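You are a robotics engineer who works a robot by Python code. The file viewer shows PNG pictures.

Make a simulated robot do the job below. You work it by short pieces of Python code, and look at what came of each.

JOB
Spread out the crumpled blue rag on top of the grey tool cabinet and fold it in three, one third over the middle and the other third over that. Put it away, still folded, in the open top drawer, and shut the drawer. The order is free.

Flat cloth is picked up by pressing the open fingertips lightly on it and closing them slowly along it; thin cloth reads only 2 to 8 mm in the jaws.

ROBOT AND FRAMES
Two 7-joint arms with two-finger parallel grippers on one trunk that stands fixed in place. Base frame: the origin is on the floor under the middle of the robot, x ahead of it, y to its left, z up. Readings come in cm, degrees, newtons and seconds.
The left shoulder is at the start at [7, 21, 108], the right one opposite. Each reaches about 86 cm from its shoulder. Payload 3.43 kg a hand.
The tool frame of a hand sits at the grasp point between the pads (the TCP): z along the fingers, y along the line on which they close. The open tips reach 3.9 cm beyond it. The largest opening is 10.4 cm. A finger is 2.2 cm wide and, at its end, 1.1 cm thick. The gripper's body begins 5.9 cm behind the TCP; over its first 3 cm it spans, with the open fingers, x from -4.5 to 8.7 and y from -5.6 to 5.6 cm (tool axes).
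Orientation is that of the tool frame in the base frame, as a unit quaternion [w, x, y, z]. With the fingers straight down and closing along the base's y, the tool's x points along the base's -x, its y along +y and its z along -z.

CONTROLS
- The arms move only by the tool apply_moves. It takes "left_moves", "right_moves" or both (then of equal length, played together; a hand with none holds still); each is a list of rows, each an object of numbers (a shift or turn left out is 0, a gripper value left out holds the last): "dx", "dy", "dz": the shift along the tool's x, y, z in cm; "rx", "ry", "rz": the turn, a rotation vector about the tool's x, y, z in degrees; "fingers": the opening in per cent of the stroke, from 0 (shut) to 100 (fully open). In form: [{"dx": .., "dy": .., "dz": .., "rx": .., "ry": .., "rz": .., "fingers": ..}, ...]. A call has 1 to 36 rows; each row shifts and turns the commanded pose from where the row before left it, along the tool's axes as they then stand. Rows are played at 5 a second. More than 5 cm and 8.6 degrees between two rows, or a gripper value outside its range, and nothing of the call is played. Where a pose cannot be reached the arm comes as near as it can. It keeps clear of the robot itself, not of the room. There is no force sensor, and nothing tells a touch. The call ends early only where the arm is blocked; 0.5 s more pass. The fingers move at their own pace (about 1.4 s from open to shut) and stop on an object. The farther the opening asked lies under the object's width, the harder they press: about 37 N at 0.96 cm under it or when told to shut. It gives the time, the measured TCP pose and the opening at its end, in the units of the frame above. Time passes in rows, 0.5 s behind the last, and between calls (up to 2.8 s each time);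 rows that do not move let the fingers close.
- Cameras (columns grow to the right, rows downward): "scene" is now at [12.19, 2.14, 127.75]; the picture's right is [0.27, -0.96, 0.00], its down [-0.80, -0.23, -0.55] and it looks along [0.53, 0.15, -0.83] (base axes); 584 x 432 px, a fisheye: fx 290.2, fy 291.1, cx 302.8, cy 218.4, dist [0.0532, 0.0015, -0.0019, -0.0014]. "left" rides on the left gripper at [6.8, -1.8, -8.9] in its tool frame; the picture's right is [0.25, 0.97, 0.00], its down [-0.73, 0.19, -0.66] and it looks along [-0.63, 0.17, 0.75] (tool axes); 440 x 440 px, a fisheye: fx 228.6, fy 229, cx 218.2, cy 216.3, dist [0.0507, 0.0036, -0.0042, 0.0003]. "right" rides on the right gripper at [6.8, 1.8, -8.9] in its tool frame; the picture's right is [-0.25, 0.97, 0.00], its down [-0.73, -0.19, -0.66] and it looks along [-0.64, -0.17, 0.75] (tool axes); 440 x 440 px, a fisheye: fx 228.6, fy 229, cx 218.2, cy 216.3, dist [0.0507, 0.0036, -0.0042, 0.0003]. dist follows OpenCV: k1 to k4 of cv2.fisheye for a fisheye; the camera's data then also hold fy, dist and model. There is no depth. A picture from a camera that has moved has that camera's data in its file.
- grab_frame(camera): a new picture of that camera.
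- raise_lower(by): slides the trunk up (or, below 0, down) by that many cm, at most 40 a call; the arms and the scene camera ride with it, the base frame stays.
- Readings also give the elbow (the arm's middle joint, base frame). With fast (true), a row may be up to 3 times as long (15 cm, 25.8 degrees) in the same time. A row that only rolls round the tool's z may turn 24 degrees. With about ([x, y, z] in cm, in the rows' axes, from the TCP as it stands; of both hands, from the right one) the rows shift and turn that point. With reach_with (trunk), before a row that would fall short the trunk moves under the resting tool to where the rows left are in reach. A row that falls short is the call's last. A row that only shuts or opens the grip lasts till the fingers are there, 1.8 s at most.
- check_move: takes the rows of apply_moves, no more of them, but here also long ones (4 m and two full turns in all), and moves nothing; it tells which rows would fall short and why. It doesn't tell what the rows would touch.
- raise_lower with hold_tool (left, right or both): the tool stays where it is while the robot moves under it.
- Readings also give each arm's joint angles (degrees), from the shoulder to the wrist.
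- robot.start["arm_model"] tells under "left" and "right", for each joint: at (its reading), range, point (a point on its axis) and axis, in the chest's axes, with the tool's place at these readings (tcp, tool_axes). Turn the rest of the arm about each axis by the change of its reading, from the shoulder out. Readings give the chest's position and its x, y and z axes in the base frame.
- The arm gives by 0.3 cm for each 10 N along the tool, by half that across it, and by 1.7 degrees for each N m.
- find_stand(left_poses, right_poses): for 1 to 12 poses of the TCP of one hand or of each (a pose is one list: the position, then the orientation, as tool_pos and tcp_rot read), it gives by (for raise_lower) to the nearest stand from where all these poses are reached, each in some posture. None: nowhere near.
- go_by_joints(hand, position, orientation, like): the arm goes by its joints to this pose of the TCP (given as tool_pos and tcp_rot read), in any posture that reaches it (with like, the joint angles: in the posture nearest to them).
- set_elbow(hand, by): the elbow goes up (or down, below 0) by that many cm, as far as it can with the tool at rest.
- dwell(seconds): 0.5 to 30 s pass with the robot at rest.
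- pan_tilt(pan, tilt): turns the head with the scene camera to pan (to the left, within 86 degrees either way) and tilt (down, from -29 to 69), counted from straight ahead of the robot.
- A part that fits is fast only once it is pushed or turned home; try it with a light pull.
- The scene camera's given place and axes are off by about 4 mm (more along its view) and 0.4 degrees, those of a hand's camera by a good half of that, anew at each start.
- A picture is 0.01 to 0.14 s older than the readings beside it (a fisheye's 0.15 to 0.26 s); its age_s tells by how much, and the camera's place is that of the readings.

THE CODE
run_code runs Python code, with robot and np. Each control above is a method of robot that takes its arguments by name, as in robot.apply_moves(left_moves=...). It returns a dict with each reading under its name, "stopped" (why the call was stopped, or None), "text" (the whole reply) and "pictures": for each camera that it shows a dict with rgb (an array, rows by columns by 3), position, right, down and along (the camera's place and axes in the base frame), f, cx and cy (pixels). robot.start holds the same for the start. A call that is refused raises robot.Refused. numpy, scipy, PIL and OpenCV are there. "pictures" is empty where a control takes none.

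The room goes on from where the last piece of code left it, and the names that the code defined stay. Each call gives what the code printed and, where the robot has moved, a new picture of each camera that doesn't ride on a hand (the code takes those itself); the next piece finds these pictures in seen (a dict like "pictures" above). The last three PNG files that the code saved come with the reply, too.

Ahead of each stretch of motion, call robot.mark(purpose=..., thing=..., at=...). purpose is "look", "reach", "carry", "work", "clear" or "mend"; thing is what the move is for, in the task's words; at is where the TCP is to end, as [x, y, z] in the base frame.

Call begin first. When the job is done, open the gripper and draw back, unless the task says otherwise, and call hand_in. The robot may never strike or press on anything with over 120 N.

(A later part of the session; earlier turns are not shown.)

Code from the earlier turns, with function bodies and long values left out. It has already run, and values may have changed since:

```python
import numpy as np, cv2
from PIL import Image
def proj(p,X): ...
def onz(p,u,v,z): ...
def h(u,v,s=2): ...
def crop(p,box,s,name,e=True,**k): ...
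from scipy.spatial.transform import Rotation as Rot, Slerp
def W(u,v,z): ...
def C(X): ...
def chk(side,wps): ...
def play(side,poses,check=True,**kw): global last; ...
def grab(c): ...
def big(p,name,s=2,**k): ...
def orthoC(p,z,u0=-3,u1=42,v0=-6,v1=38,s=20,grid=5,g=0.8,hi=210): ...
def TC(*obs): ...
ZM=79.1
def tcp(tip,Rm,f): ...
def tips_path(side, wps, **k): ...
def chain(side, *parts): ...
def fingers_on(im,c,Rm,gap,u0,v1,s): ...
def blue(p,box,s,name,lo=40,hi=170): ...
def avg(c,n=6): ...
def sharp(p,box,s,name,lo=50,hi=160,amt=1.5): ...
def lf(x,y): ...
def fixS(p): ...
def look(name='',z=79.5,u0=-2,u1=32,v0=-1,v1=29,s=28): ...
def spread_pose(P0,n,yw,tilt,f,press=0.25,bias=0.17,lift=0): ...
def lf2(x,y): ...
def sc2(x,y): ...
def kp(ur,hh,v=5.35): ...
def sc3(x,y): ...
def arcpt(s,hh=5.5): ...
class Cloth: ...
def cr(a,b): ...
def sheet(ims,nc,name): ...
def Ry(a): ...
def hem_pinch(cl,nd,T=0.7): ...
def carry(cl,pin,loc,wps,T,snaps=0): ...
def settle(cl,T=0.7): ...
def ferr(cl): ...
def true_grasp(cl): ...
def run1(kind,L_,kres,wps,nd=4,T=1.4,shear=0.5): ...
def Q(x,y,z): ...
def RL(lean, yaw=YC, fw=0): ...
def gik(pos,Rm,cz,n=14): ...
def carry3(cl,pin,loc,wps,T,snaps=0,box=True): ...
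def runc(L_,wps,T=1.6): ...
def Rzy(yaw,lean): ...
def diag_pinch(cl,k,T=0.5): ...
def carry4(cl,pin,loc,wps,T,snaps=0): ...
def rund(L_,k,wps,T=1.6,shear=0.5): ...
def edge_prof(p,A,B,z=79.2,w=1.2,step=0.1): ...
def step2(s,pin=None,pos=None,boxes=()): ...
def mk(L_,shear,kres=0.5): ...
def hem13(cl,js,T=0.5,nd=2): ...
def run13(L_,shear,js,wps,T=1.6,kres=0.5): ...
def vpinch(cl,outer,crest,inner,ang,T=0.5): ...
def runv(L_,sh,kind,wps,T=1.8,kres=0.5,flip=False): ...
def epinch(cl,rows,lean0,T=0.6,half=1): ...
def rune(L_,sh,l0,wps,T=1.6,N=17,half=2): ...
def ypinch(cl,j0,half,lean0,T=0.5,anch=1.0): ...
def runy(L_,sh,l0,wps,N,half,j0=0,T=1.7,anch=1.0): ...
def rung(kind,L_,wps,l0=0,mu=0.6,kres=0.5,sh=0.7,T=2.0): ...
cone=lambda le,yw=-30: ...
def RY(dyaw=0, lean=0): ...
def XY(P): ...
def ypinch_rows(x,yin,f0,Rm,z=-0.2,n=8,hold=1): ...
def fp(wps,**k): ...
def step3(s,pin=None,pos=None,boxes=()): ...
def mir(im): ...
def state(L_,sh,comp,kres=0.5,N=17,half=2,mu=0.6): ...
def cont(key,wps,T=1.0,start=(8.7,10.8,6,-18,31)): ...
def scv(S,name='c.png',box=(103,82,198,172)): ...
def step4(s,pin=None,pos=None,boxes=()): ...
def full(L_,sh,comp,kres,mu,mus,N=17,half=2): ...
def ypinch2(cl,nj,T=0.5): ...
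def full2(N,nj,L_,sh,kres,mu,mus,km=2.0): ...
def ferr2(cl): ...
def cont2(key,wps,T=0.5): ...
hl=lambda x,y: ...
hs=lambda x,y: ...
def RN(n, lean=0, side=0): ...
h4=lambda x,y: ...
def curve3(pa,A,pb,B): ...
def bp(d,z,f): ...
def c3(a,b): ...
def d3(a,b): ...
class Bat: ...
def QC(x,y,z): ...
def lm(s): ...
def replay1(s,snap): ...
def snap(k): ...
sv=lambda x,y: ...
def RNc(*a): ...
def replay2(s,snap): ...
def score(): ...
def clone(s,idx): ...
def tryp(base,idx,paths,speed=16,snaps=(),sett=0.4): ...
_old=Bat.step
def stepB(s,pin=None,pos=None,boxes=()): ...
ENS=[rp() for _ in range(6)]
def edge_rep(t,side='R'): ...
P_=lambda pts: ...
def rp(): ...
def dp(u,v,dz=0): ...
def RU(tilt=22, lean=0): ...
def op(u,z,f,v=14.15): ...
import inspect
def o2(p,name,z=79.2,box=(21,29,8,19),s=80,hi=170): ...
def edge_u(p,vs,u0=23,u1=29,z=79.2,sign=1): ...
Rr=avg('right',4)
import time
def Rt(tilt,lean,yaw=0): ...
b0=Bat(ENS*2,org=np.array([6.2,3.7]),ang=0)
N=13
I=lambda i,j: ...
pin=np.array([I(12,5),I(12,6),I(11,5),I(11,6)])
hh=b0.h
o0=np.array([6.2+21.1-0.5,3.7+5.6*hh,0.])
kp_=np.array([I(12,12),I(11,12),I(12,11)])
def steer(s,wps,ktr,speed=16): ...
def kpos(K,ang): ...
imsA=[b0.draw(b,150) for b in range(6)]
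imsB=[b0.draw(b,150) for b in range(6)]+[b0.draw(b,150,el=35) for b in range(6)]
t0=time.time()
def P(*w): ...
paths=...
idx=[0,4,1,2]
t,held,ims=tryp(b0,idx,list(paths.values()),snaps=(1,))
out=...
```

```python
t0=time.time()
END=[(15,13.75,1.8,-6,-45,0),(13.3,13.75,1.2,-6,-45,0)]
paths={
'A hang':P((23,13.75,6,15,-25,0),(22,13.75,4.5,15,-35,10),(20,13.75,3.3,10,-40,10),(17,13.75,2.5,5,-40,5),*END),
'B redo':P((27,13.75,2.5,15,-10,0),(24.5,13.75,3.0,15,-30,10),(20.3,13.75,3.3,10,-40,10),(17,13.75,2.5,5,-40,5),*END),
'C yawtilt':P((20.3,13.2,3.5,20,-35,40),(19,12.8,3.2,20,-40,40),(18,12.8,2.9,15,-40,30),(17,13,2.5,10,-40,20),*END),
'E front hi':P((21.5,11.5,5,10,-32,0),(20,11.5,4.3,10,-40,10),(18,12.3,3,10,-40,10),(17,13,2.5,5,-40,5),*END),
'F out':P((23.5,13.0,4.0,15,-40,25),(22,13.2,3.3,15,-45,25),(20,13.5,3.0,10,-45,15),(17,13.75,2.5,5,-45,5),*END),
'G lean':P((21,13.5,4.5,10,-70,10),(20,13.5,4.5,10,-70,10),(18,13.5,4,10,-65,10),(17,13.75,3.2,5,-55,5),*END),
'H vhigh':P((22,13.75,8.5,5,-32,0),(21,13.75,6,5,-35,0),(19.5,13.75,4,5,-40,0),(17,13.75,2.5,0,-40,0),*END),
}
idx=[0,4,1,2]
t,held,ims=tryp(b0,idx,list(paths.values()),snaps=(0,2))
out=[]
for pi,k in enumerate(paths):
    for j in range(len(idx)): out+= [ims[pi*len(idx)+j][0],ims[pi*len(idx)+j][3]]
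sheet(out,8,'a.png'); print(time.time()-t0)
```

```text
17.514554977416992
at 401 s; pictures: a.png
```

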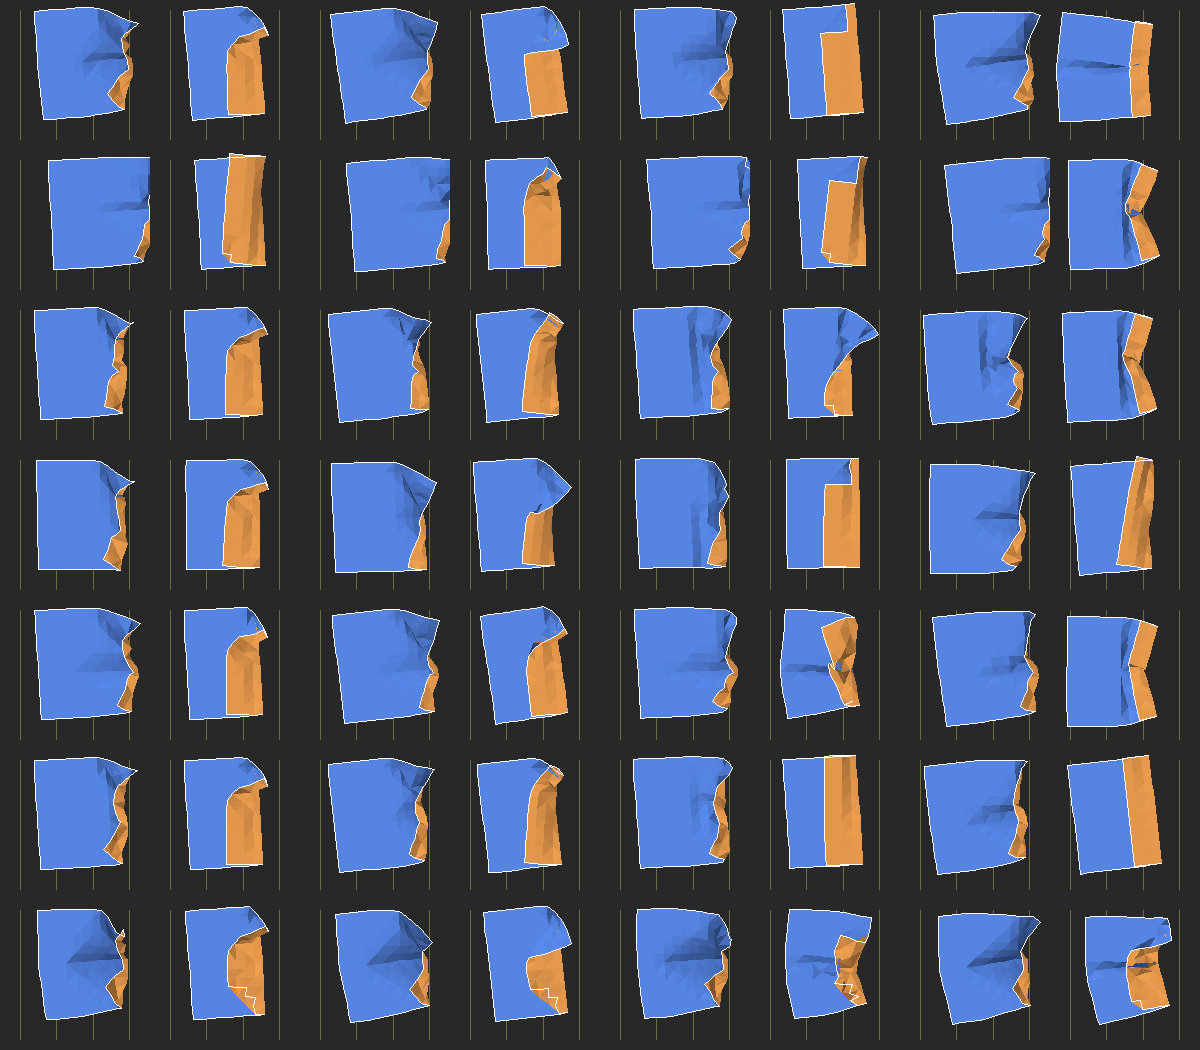

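```python
def RUy(tilt,lean,yaw=0): return Rot.from_euler('z',yaw,degrees=True).as_matrix()@RU(tilt,lean)
r=play('left',tips_path('left',[(W(18.8,13.4,ZM+3.2),RUy(30,-46,18),0)],nmin=6))
L_f=grab('left')
big(L_f,'b.png',hi=170)
Sa=avg('scene',2); crop(Sa,(140,78,220,138),12,'a.png',lo=0,hi=150,g=0.9)
orthoC(fixS(Sa),79.3,u0=2,u1=32,v0=0,v1=30,s=30,hi=150,g=1).save('c.png')
```

```text
NOT PLAYED: left hand would fall short: row 5, 6 (row 5: joint 1, 7 at its end (1 is at the shoulder); short by 0.3 cm and 5.0 degrees; another posture of the arm reaches the last pose; with reach_with the robot looks for a place from which the rows are in reach)
at 401 s; pictures: scene, b.png, a.png, c.png
```

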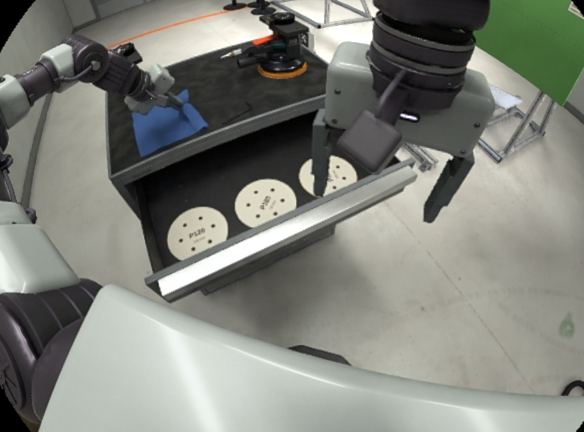

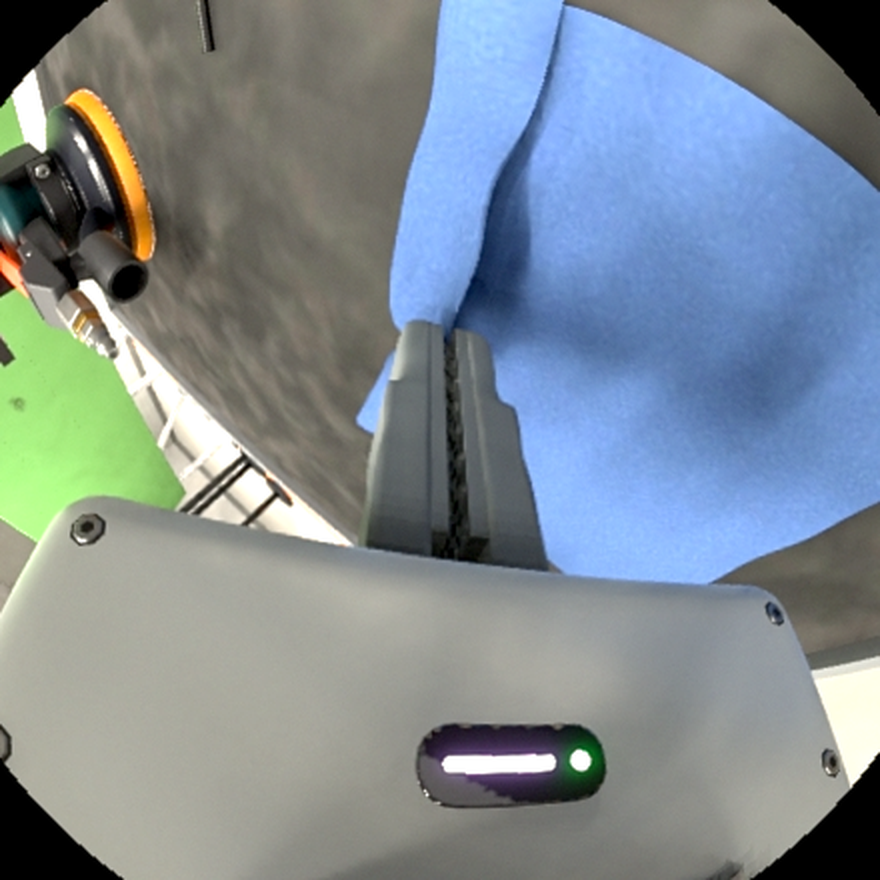

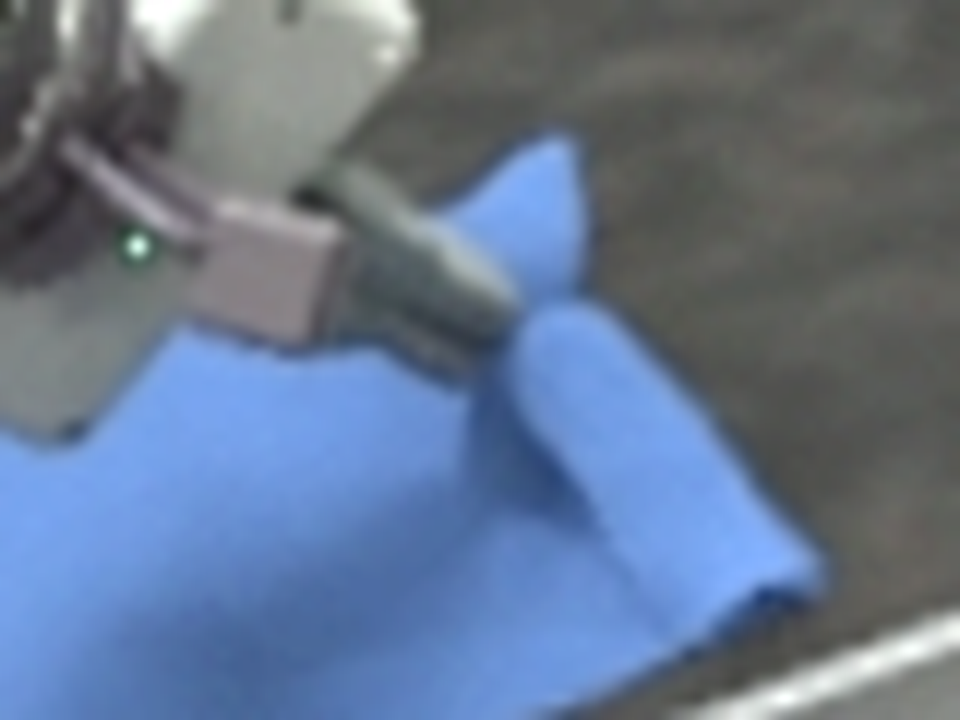

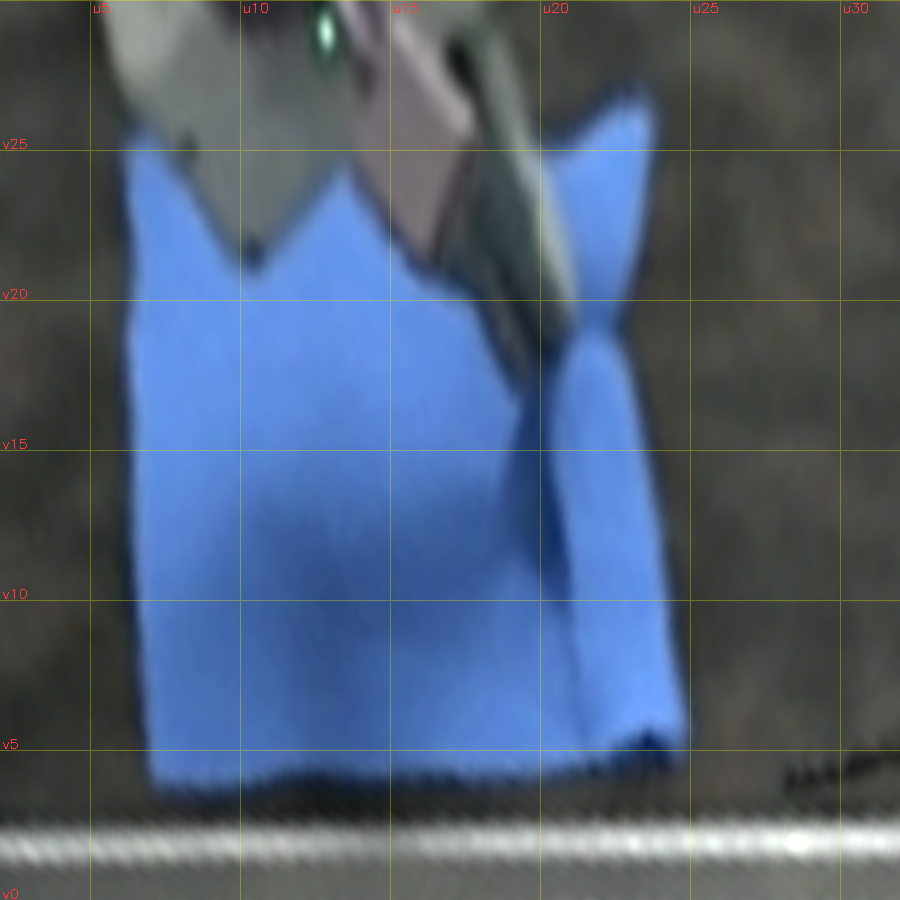

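```python
im=np.array(orthoC(L_f,79.3,u0=2,u1=32,v0=0,v1=30,s=30,hi=190,g=1)).astype(np.float32)
im=im+1.5*(cv2.GaussianBlur(im,(0,0),2)-cv2.GaussianBlur(im,(0,0),14))
Image.fromarray(np.clip(im,0,255).astype(np.uint8)).save('c.png')
a=np.array(Image.fromarray(L_f['rgb'].astype(np.uint8)).crop((160,140,360,310)).resize((1000,850),Image.LANCZOS)).astype(np.float32)
g=a[...,1]; g=g+2*(cv2.GaussianBlur(g,(0,0),3)-cv2.GaussianBlur(g,(0,0),25)); Image.fromarray(np.clip((g-40)*2.2,0,255).astype(np.uint8)).save('b.png')
for o in [(30,-46,0),(30,-46,8),(25,-46,10),(18,-46,15),(18,-55,10),(30,-55,0),(10,-50,25)]:
    Rm=RUy(*o); print(o,chk('left',[(tcp(W(18.8,13.4,ZM+3.2),Rm,0),Rm)])[:120])
```

```text
(30, -46, 0) every row is in reach
(30, -46, 8) every row is in reach
(25, -46, 10) every row is in reach
(18, -46, 15) every row is in reach
(18, -55, 10) every row is in reach
(30, -55, 0) every row is in reach
(10, -50, 25) left hand would fall short: row 1 (row 1: joint 1, 7 at its end (1 is at the shoulder); short by 0.5 cm and 7.0 degrees;
at 401 s; pictures: scene, c.png, b.png
```

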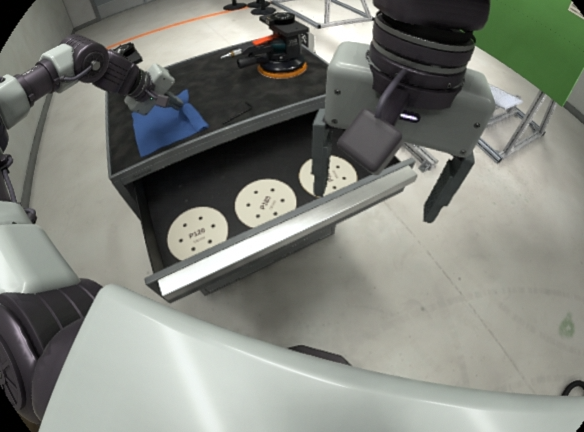

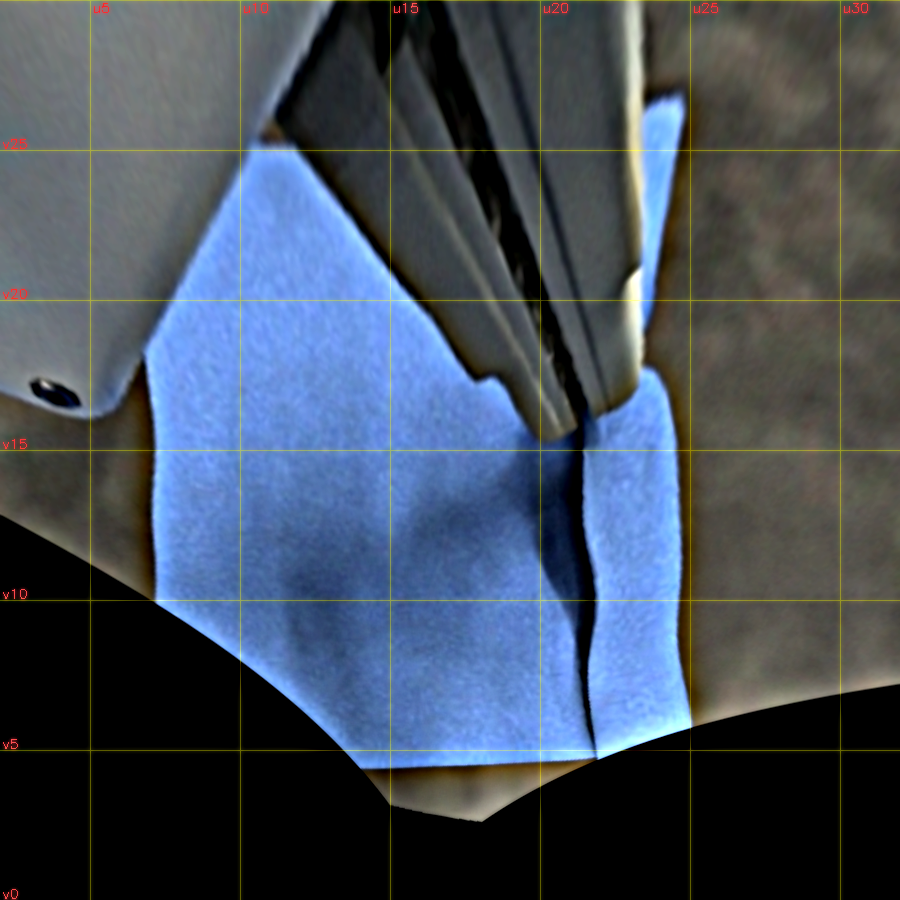

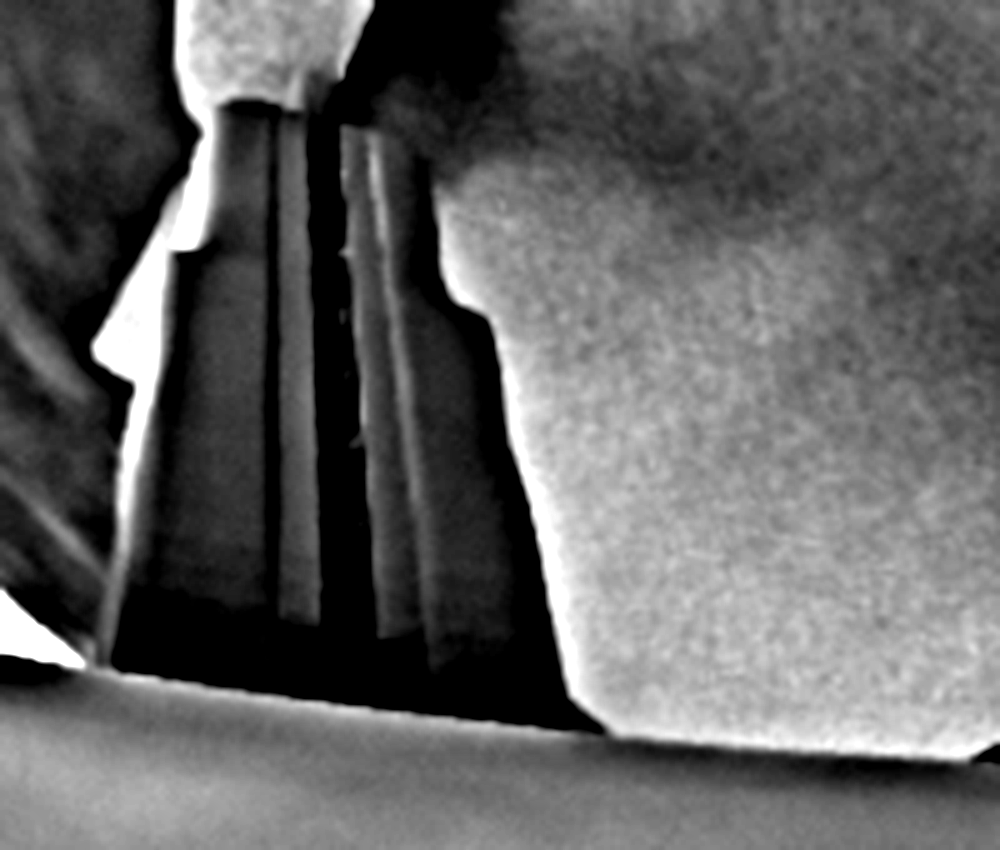

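```python
r=play('left',tips_path('left',[(W(16.3,13.9,ZM+2.5),RU(22,-38),0)],nmin=5))
Sa=avg('scene',2); crop(Sa,(130,78,210,148),12,'a.png',lo=0,hi=150,g=0.9)
L_f=grab('left')
big(L_f,'b.png',hi=190)
orthoC(fixS(Sa),79.3,u0=2,u1=32,v0=0,v1=30,s=30,hi=150,g=1).save('c.png')
```

```text
t=401.9 left pos [57.01 51.96 83.3 ] cab [15.15 12.9  83.3 ] err [-0.05 -0.2   0.09] aerr 0.4 gap 0.16 q [-54.3, 101.6, 45.6, 90.1, -36.9, 6.7, 156.9] chest z 103.09 stopped None
at 402 s; pictures: scene, a.png, b.png, c.png
```

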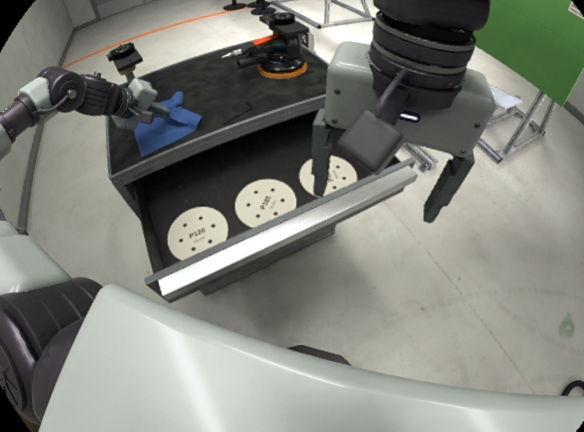

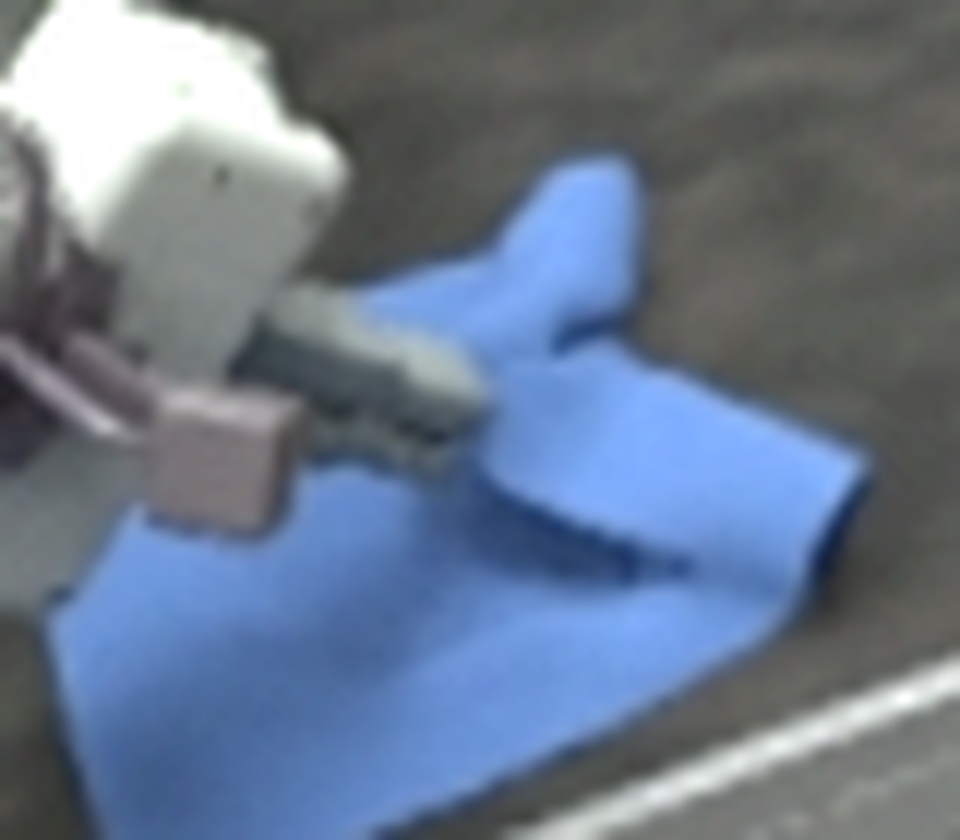

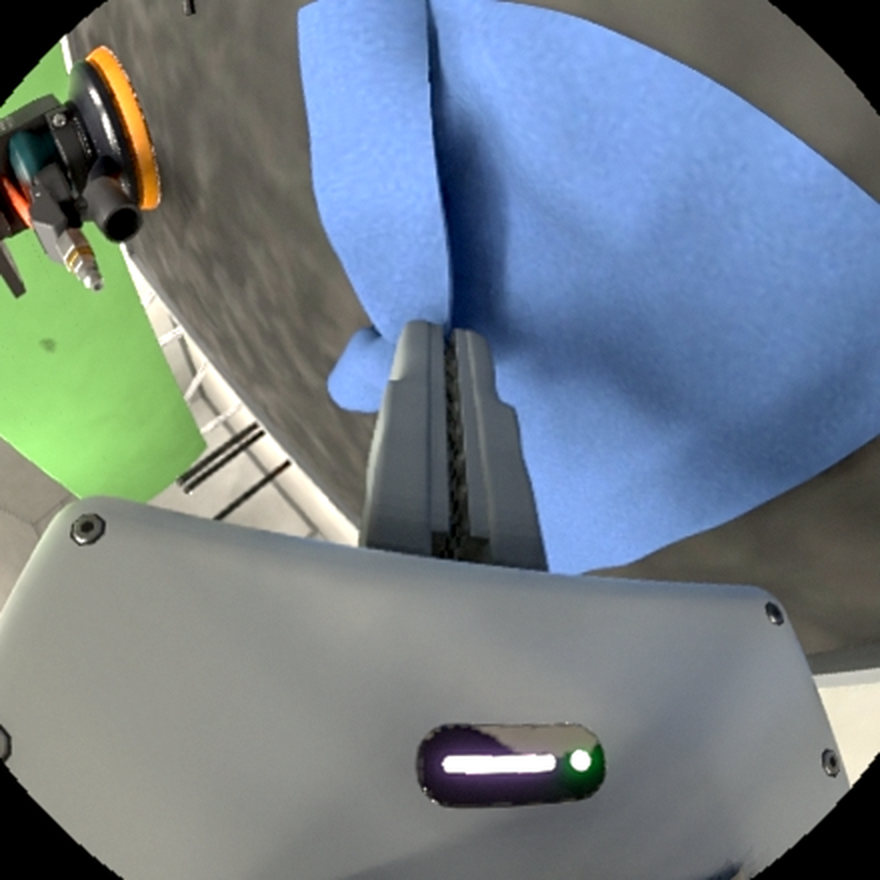

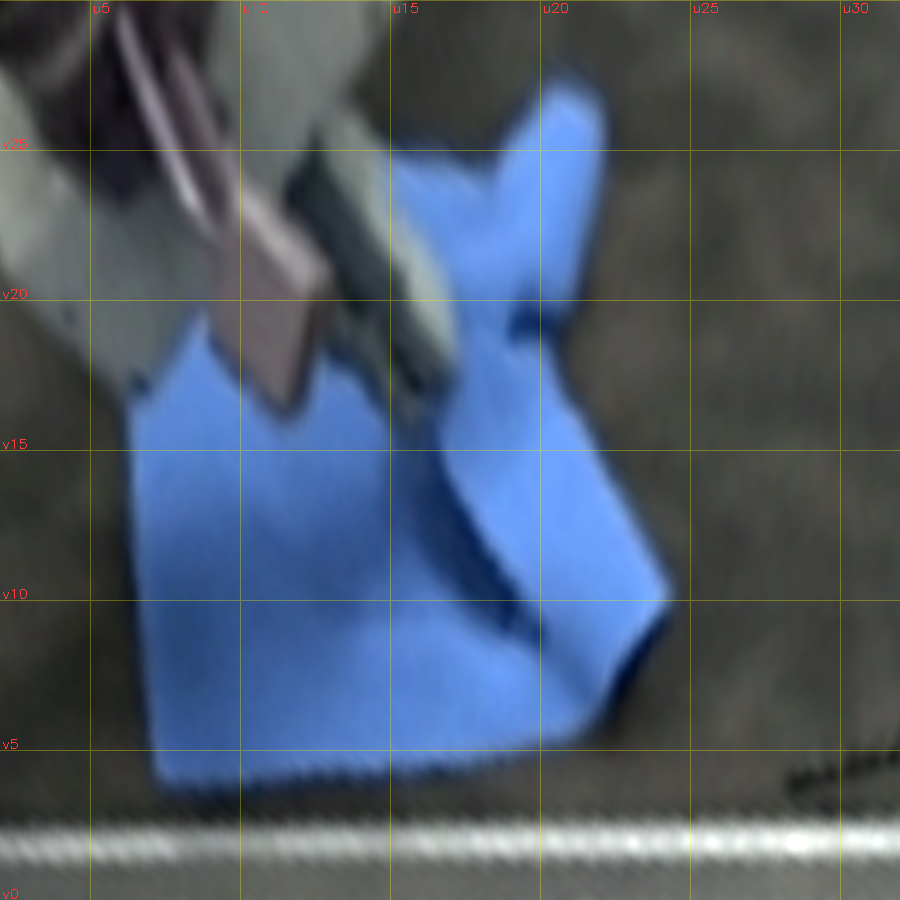

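```python
Sa=avg('scene',4); crop(Sa,(130,78,215,158),12,'a.png',lo=0,hi=150,g=0.9)
L_f=avg('left',2)
big(L_f,'b.png',hi=190)
scv(Sa,'c.png',box=(123,78,213,158))
```

```text
at 402 s; pictures: a.png, b.png, c.png
```

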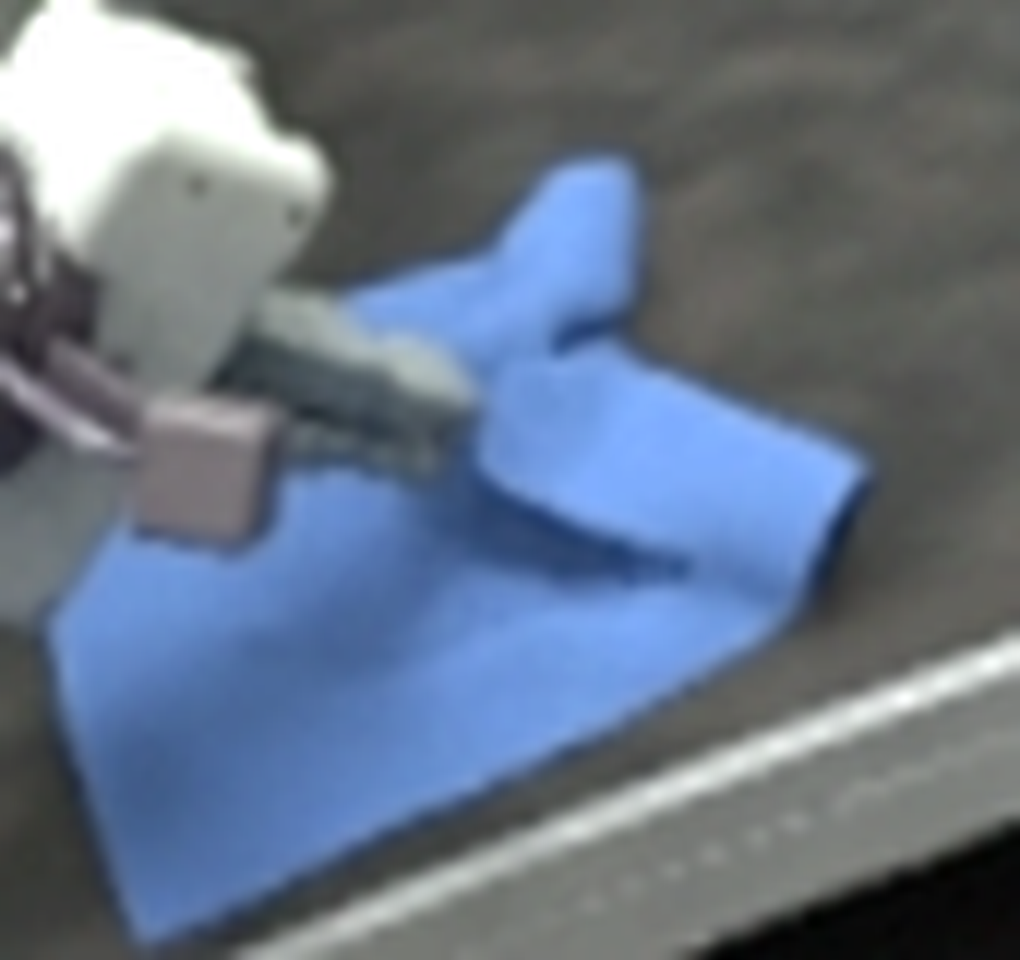

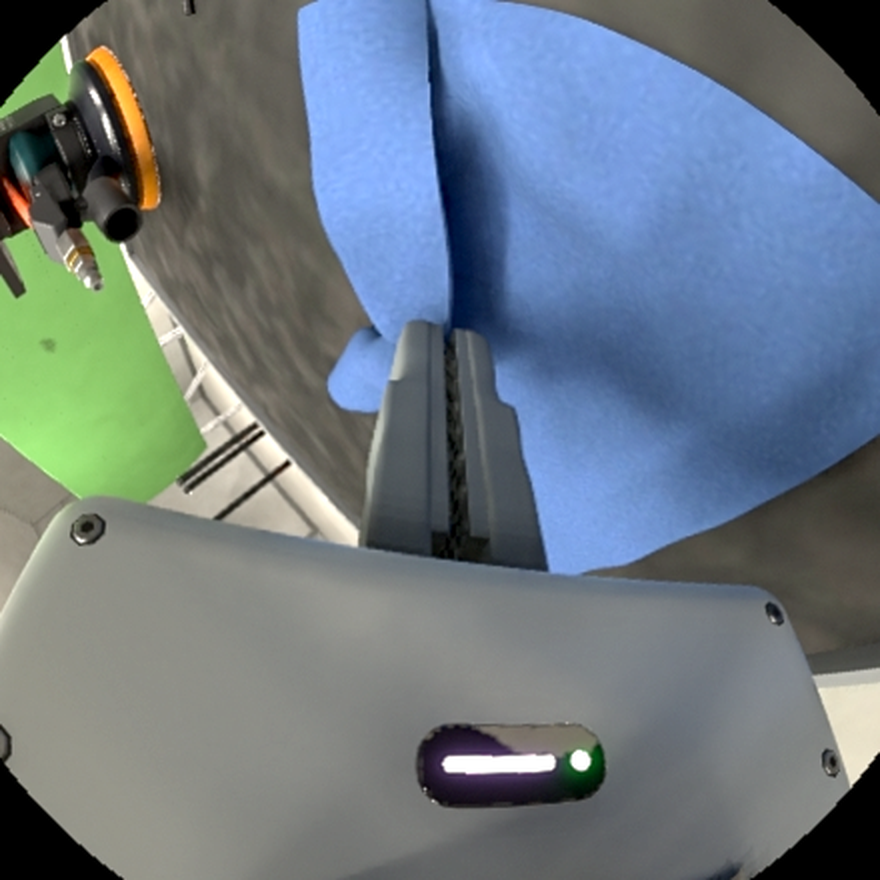

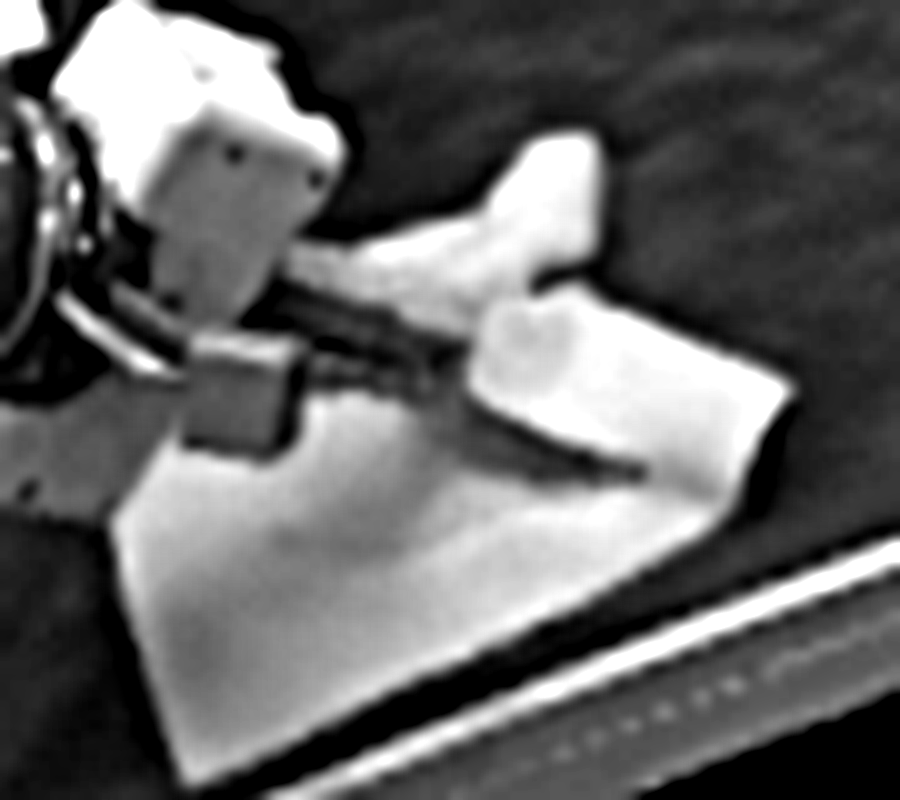

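```python
Sf=fixS(Sa)
print('front crease end',TC((L_f,*h(298,10)),(Sf,202.0,116.3)))
print('back loop top',TC((L_f,*h(329,388)),(Sf,181.5,91.0)))
print('notch',TC((L_f,*h(378,330)),(Sf,180.3,106.0)))
print('K3',C(onz(Sf,195,128,79.4)).round(1), 'K2?',C(onz(Sf,171,99,79.4)).round(1))
rng=np.random.default_rng(3)
PP=[dict(L=rng.uniform(0.9,1.6),sh=float(np.exp(rng.uniform(np.log(0.03),np.log(0.6)))),kf=rng.uniform(0.15,0.6),ty=rng.uniform(100,170),mu=rng.uniform(0.35,0.9),mus=rng.uniform(0.8,2.5)) for _ in range(36)]
t0=time.time()
b1=Bat(PP,org=np.array([6.4,3.7]),ang=0); b1.rim=False
o0=np.array([6.4+21.1-0.5,3.7+5.7*hh,0.])
pin=np.array([I(12,5),I(12,6),I(11,6),I(11,5)])
b1.hold(pin,o0,Ry(90)@np.diag([1.,-1,-1]))
b1.move([((25.6,13.7,2.0),Rt(0,0)),((25.1,13.8,3.1),Rt(0,-10)),((23,13.9,3.4),Rt(-3,-20)),((20.3,13.9,3.3),Rt(-6,-32))],10); b1.move([((20.3,13.9,3.3),Rt(-6,-32))]*8)
xA=b1.x.copy(); imA=[b1.draw(b,130) for b in range(b1.B)]
b1.move([((16.3,13.9,2.5),Rt(-3,-38))],8); b1.move([((16.3,13.9,2.5),Rt(-3,-38))]*6)
imB=[b1.draw(b,130) for b in range(b1.B)]
sheet([m for p in zip(imA,imB) for m in p],12,'a.png'); print(time.time()-t0)
```

```text
front crease end (array([24.19,  6.89, 81.34]), [0.02, 0.02])
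back loop top (array([21.97, 23.52, 80.78]), [0.01, 0.01])
notch (array([20.21, 17.57, 79.9 ]), [0.09, 0.09])
K3 [21.7  6.1 79.4] K2? [18.4 23.7 79.4]
25.916879653930664
at 402 s; pictures: a.png
```

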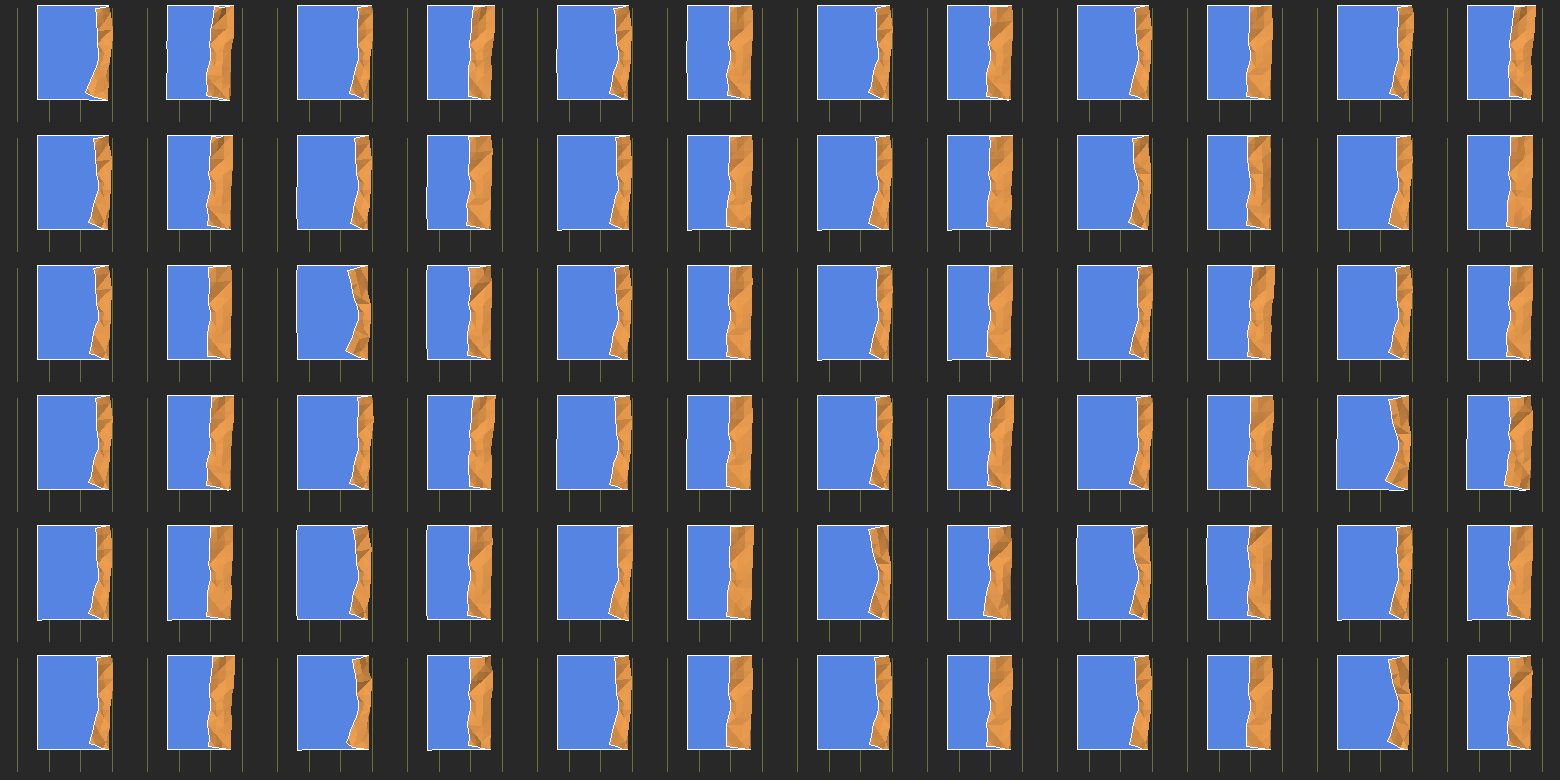

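```python
import textwrap
src=textwrap.dedent(inspect.getsource(Cloth.__init__)).replace("if (i+j)%2 else","if ((i+j)%2 if DIAG==2 else DIAG) else")
exec(src.replace('def __init__','def _cinit')); Cloth.__init__=_cinit
rng=np.random.default_rng(5)
PP=[dict(L=rng.uniform(0.8,1.7),sh=float(np.exp(rng.uniform(np.log(0.03),np.log(1)))),kf=rng.choice([0.02,0.15,0.3,0.5,0.8]),ty=rng.uniform(60,179),mu=rng.uniform(0.3,0.9),mus=rng.uniform(0.4,1.5)) for _ in range(18)]
res={}; out=[]; t0=time.time()
for DIAG in (0,1):
    b1=Bat(PP,org=np.array([6.4,3.7]),ang=0); b1.rim=False
    o0=np.array([6.4+21.1-0.5,3.7+6*hh,0.])
    b1.hold(np.array([I(12,6),I(11,6)]),o0,Ry(90)@np.diag([1.,-1,-1]))
    b1.move([((25.6,14.1,2.0),Rt(0,0)),((25.1,14.1,3.1),Rt(0,-10)),((23,14.1,3.4),Rt(-3,-20)),((20.3,14.1,3.3),Rt(-6,-32))],10); b1.move([((20.3,14.1,3.3),Rt(-6,-32))]*8)
    imA=[b1.draw(b,130) for b in range(b1.B)]; xA=b1.x.copy()
    b1.move([((16.3,14.1,2.5),Rt(-3,-38))],8); b1.move([((16.3,14.1,2.5),Rt(-3,-38))]*6)
    imB=[b1.draw(b,130) for b in range(b1.B)]; out+=[m for p in zip(imA,imB) for m in p]; res[DIAG]=(b1,xA)
sheet(out,12,'a.png'); print(time.time()-t0)
```

```text
29.10930371284485
at 402 s; pictures: a.png
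```

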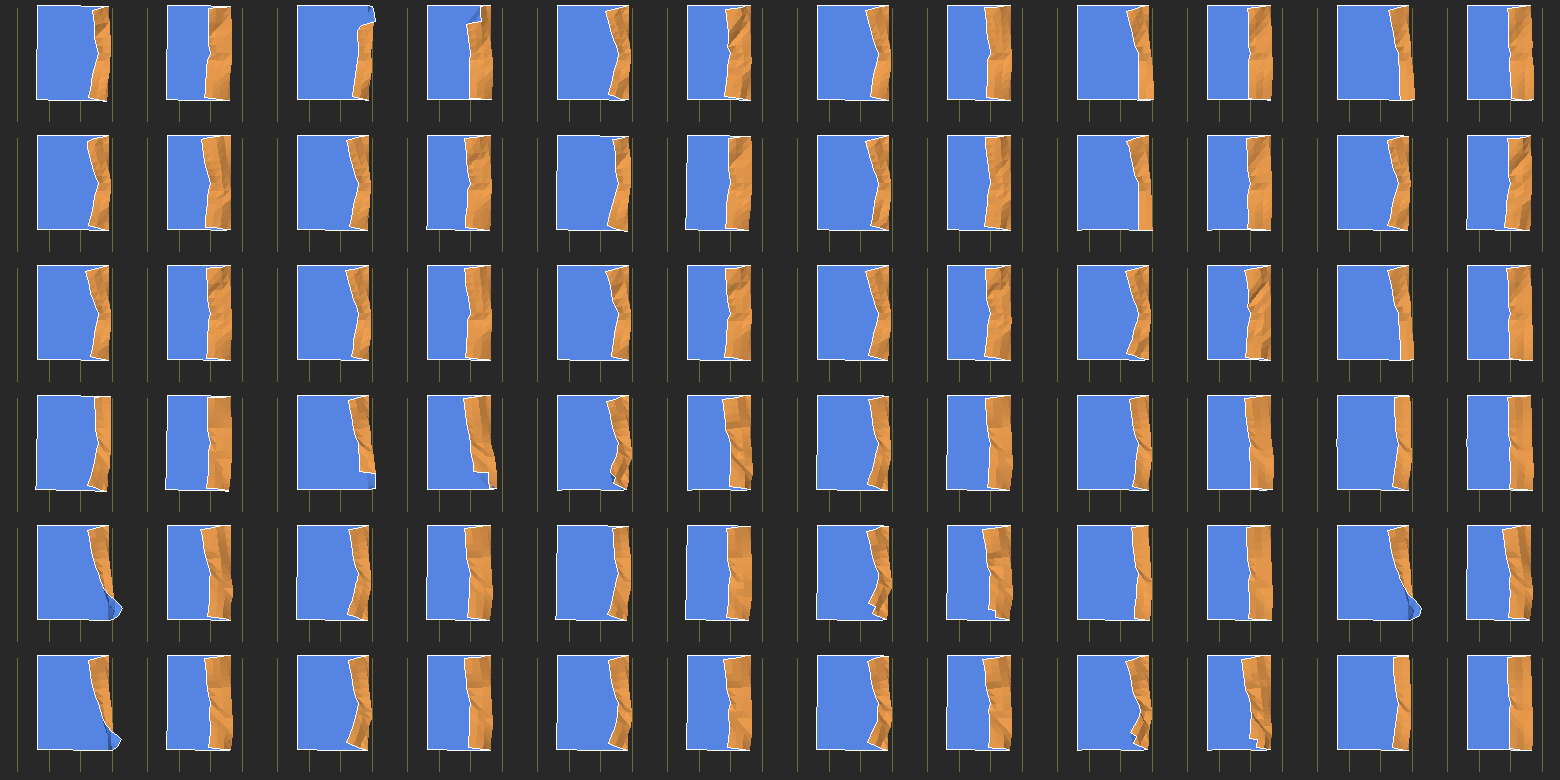

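```python
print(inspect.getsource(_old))
for o in [(10,-60,0),(5,-70,0),(0,-70,0),(15,-65,0),(10,-60,-25),(10,-60,10)]:
    Rm=RUy(*o); print(o,[chk('left',[(tcp(W(*p),Rm,0),Rm)])[:24] for p in [(17,13.4,ZM+2.6),(22,7,ZM+2.6),(19,22,ZM+2.6),(13.5,5,ZM+2.6)]])
```

```text
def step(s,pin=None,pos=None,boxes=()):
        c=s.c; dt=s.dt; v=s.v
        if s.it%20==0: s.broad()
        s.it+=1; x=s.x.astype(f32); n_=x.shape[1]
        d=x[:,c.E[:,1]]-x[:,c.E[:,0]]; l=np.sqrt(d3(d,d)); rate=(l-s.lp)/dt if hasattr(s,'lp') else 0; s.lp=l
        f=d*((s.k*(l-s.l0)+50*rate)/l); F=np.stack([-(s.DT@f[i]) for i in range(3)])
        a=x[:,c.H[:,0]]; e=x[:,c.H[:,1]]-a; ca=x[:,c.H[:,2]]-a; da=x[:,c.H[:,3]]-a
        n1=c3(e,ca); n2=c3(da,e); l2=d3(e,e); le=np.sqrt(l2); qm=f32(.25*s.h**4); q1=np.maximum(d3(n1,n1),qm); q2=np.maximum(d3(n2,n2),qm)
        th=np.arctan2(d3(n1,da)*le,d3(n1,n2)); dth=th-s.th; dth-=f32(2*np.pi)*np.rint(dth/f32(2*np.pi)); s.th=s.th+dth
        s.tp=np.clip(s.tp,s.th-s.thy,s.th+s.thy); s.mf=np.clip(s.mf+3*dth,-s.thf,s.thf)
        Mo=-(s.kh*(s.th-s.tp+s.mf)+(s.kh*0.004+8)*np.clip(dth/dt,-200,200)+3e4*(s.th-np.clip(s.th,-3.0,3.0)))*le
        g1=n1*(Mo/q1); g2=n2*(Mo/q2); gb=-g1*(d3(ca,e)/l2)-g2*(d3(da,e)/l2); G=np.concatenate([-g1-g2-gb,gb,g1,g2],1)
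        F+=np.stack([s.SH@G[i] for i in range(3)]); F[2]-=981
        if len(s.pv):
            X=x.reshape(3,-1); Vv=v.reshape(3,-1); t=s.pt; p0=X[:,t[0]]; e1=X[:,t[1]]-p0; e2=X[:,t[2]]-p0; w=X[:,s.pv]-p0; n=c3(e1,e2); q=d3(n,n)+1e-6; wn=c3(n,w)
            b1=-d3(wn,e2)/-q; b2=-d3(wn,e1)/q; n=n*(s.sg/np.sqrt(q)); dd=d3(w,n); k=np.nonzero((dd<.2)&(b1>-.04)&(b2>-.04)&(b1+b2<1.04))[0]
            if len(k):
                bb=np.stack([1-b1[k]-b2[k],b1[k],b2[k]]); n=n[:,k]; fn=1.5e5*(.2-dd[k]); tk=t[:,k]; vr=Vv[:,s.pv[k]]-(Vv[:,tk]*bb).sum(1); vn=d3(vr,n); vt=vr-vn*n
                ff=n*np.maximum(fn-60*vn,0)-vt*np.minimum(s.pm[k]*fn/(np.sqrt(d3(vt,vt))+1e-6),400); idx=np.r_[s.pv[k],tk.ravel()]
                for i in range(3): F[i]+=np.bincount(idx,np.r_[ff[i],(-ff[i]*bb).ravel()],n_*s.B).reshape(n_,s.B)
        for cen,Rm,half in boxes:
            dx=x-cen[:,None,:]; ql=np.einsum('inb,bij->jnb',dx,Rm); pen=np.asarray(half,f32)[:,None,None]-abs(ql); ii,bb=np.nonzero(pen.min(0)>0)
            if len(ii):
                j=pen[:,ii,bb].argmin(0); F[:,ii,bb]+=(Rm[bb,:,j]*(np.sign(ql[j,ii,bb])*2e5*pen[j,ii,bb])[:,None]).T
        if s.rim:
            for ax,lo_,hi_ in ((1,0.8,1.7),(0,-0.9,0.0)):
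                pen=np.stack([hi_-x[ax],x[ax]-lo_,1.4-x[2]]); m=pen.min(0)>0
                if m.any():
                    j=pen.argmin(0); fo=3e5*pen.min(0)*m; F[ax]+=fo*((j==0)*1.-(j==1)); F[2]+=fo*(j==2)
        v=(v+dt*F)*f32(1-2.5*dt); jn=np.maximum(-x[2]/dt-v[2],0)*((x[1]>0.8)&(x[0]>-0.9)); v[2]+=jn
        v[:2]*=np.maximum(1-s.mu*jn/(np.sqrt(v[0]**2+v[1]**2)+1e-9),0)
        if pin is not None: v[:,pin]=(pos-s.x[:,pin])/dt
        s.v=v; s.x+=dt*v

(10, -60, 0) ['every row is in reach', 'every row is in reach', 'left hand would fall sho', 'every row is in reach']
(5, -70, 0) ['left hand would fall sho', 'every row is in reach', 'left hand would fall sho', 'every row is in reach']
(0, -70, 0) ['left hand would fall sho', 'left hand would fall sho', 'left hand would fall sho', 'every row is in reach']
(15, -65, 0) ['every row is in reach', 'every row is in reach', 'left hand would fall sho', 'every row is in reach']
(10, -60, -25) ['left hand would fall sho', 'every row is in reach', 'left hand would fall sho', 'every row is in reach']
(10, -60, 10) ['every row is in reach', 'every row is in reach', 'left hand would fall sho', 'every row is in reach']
at 402 s; pictures: scene
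```

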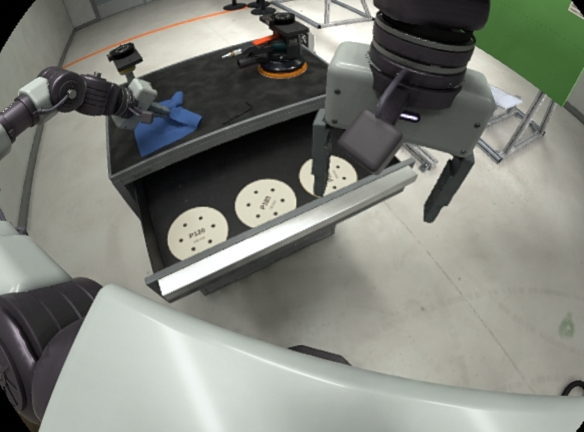

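```python
src=textwrap.dedent(inspect.getsource(_old))
old_line="ff=n*np.maximum(fn-60*vn,0)-vt*np.minimum(s.pm[k]*fn/(np.sqrt(d3(vt,vt))+1e-6),400); idx=np.r_[s.pv[k],tk.ravel()]"
new_line="ut=UT[:,s.pv[k]]+vt*dt; ut=ut-n*d3(ut,n); ut=ut*np.minimum(1,s.pm[k]*fn/(1e5*np.sqrt(d3(ut,ut))+1e-6)); UN[:,s.pv[k]]=ut; ff=n*np.maximum(fn-60*vn,0)-1e5*ut-vt*np.minimum(0.3*s.pm[k]*fn/(np.sqrt(d3(vt,vt))+1e-6),100); idx=np.r_[s.pv[k],tk.ravel()]"
assert old_line in src
src=src.replace(old_line,new_line).replace("    if len(s.pv):","    UT=s.ut.reshape(3,-1) if getattr(s,'ut',np.zeros(1)).shape==x.shape else np.zeros((3,n_*s.B),f32); s.ut=np.zeros(x.shape,f32); UN=s.ut.reshape(3,-1)\n    if len(s.pv):").replace('def step(','def _stk(')
exec(src); _old0=_old; _old=_stk
rng=np.random.default_rng(6)
PP=[dict(L=rng.uniform(0.8,1.6),sh=float(np.exp(rng.uniform(np.log(0.03),np.log(1)))),kf=rng.choice([0.02,0.15,0.3,0.5]),ty=rng.uniform(100,179),mu=rng.uniform(0.3,0.9),mus=[1.0,2.0,4.0][i%3]) for i in range(18)]
res={}; out=[]; t0=time.time()
for DIAG in (0,1):
    b1=Bat(PP,org=np.array([6.4,3.7]),ang=0); b1.rim=False
    o0=np.array([6.4+21.1-0.5,3.7+6*hh,0.])
    b1.hold(np.array([I(12,6),I(11,6)]),o0,Ry(90)@np.diag([1.,-1,-1]))
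    b1.move([((25.6,14.1,2.0),Rt(0,0)),((25.1,14.1,3.1),Rt(0,-10)),((23,14.1,3.4),Rt(-3,-20)),((20.3,14.1,3.3),Rt(-6,-32))],10); b1.move([((20.3,14.1,3.3),Rt(-6,-32))]*8)
    imA=[b1.draw(b,130) for b in range(b1.B)]; xA=b1.x.copy()
    b1.move([((16.3,14.1,2.5),Rt(-3,-38))],8); b1.move([((16.3,14.1,2.5),Rt(-3,-38))]*6)
    imB=[b1.draw(b,130) for b in range(b1.B)]; out+=[m for p in zip(imA,imB) for m in p]; res[DIAG]=(b1,xA)
sheet(out,12,'a.png'); print(time.time()-t0)
```

```text
32.21126317977905
at 402 s; pictures: a.png
```

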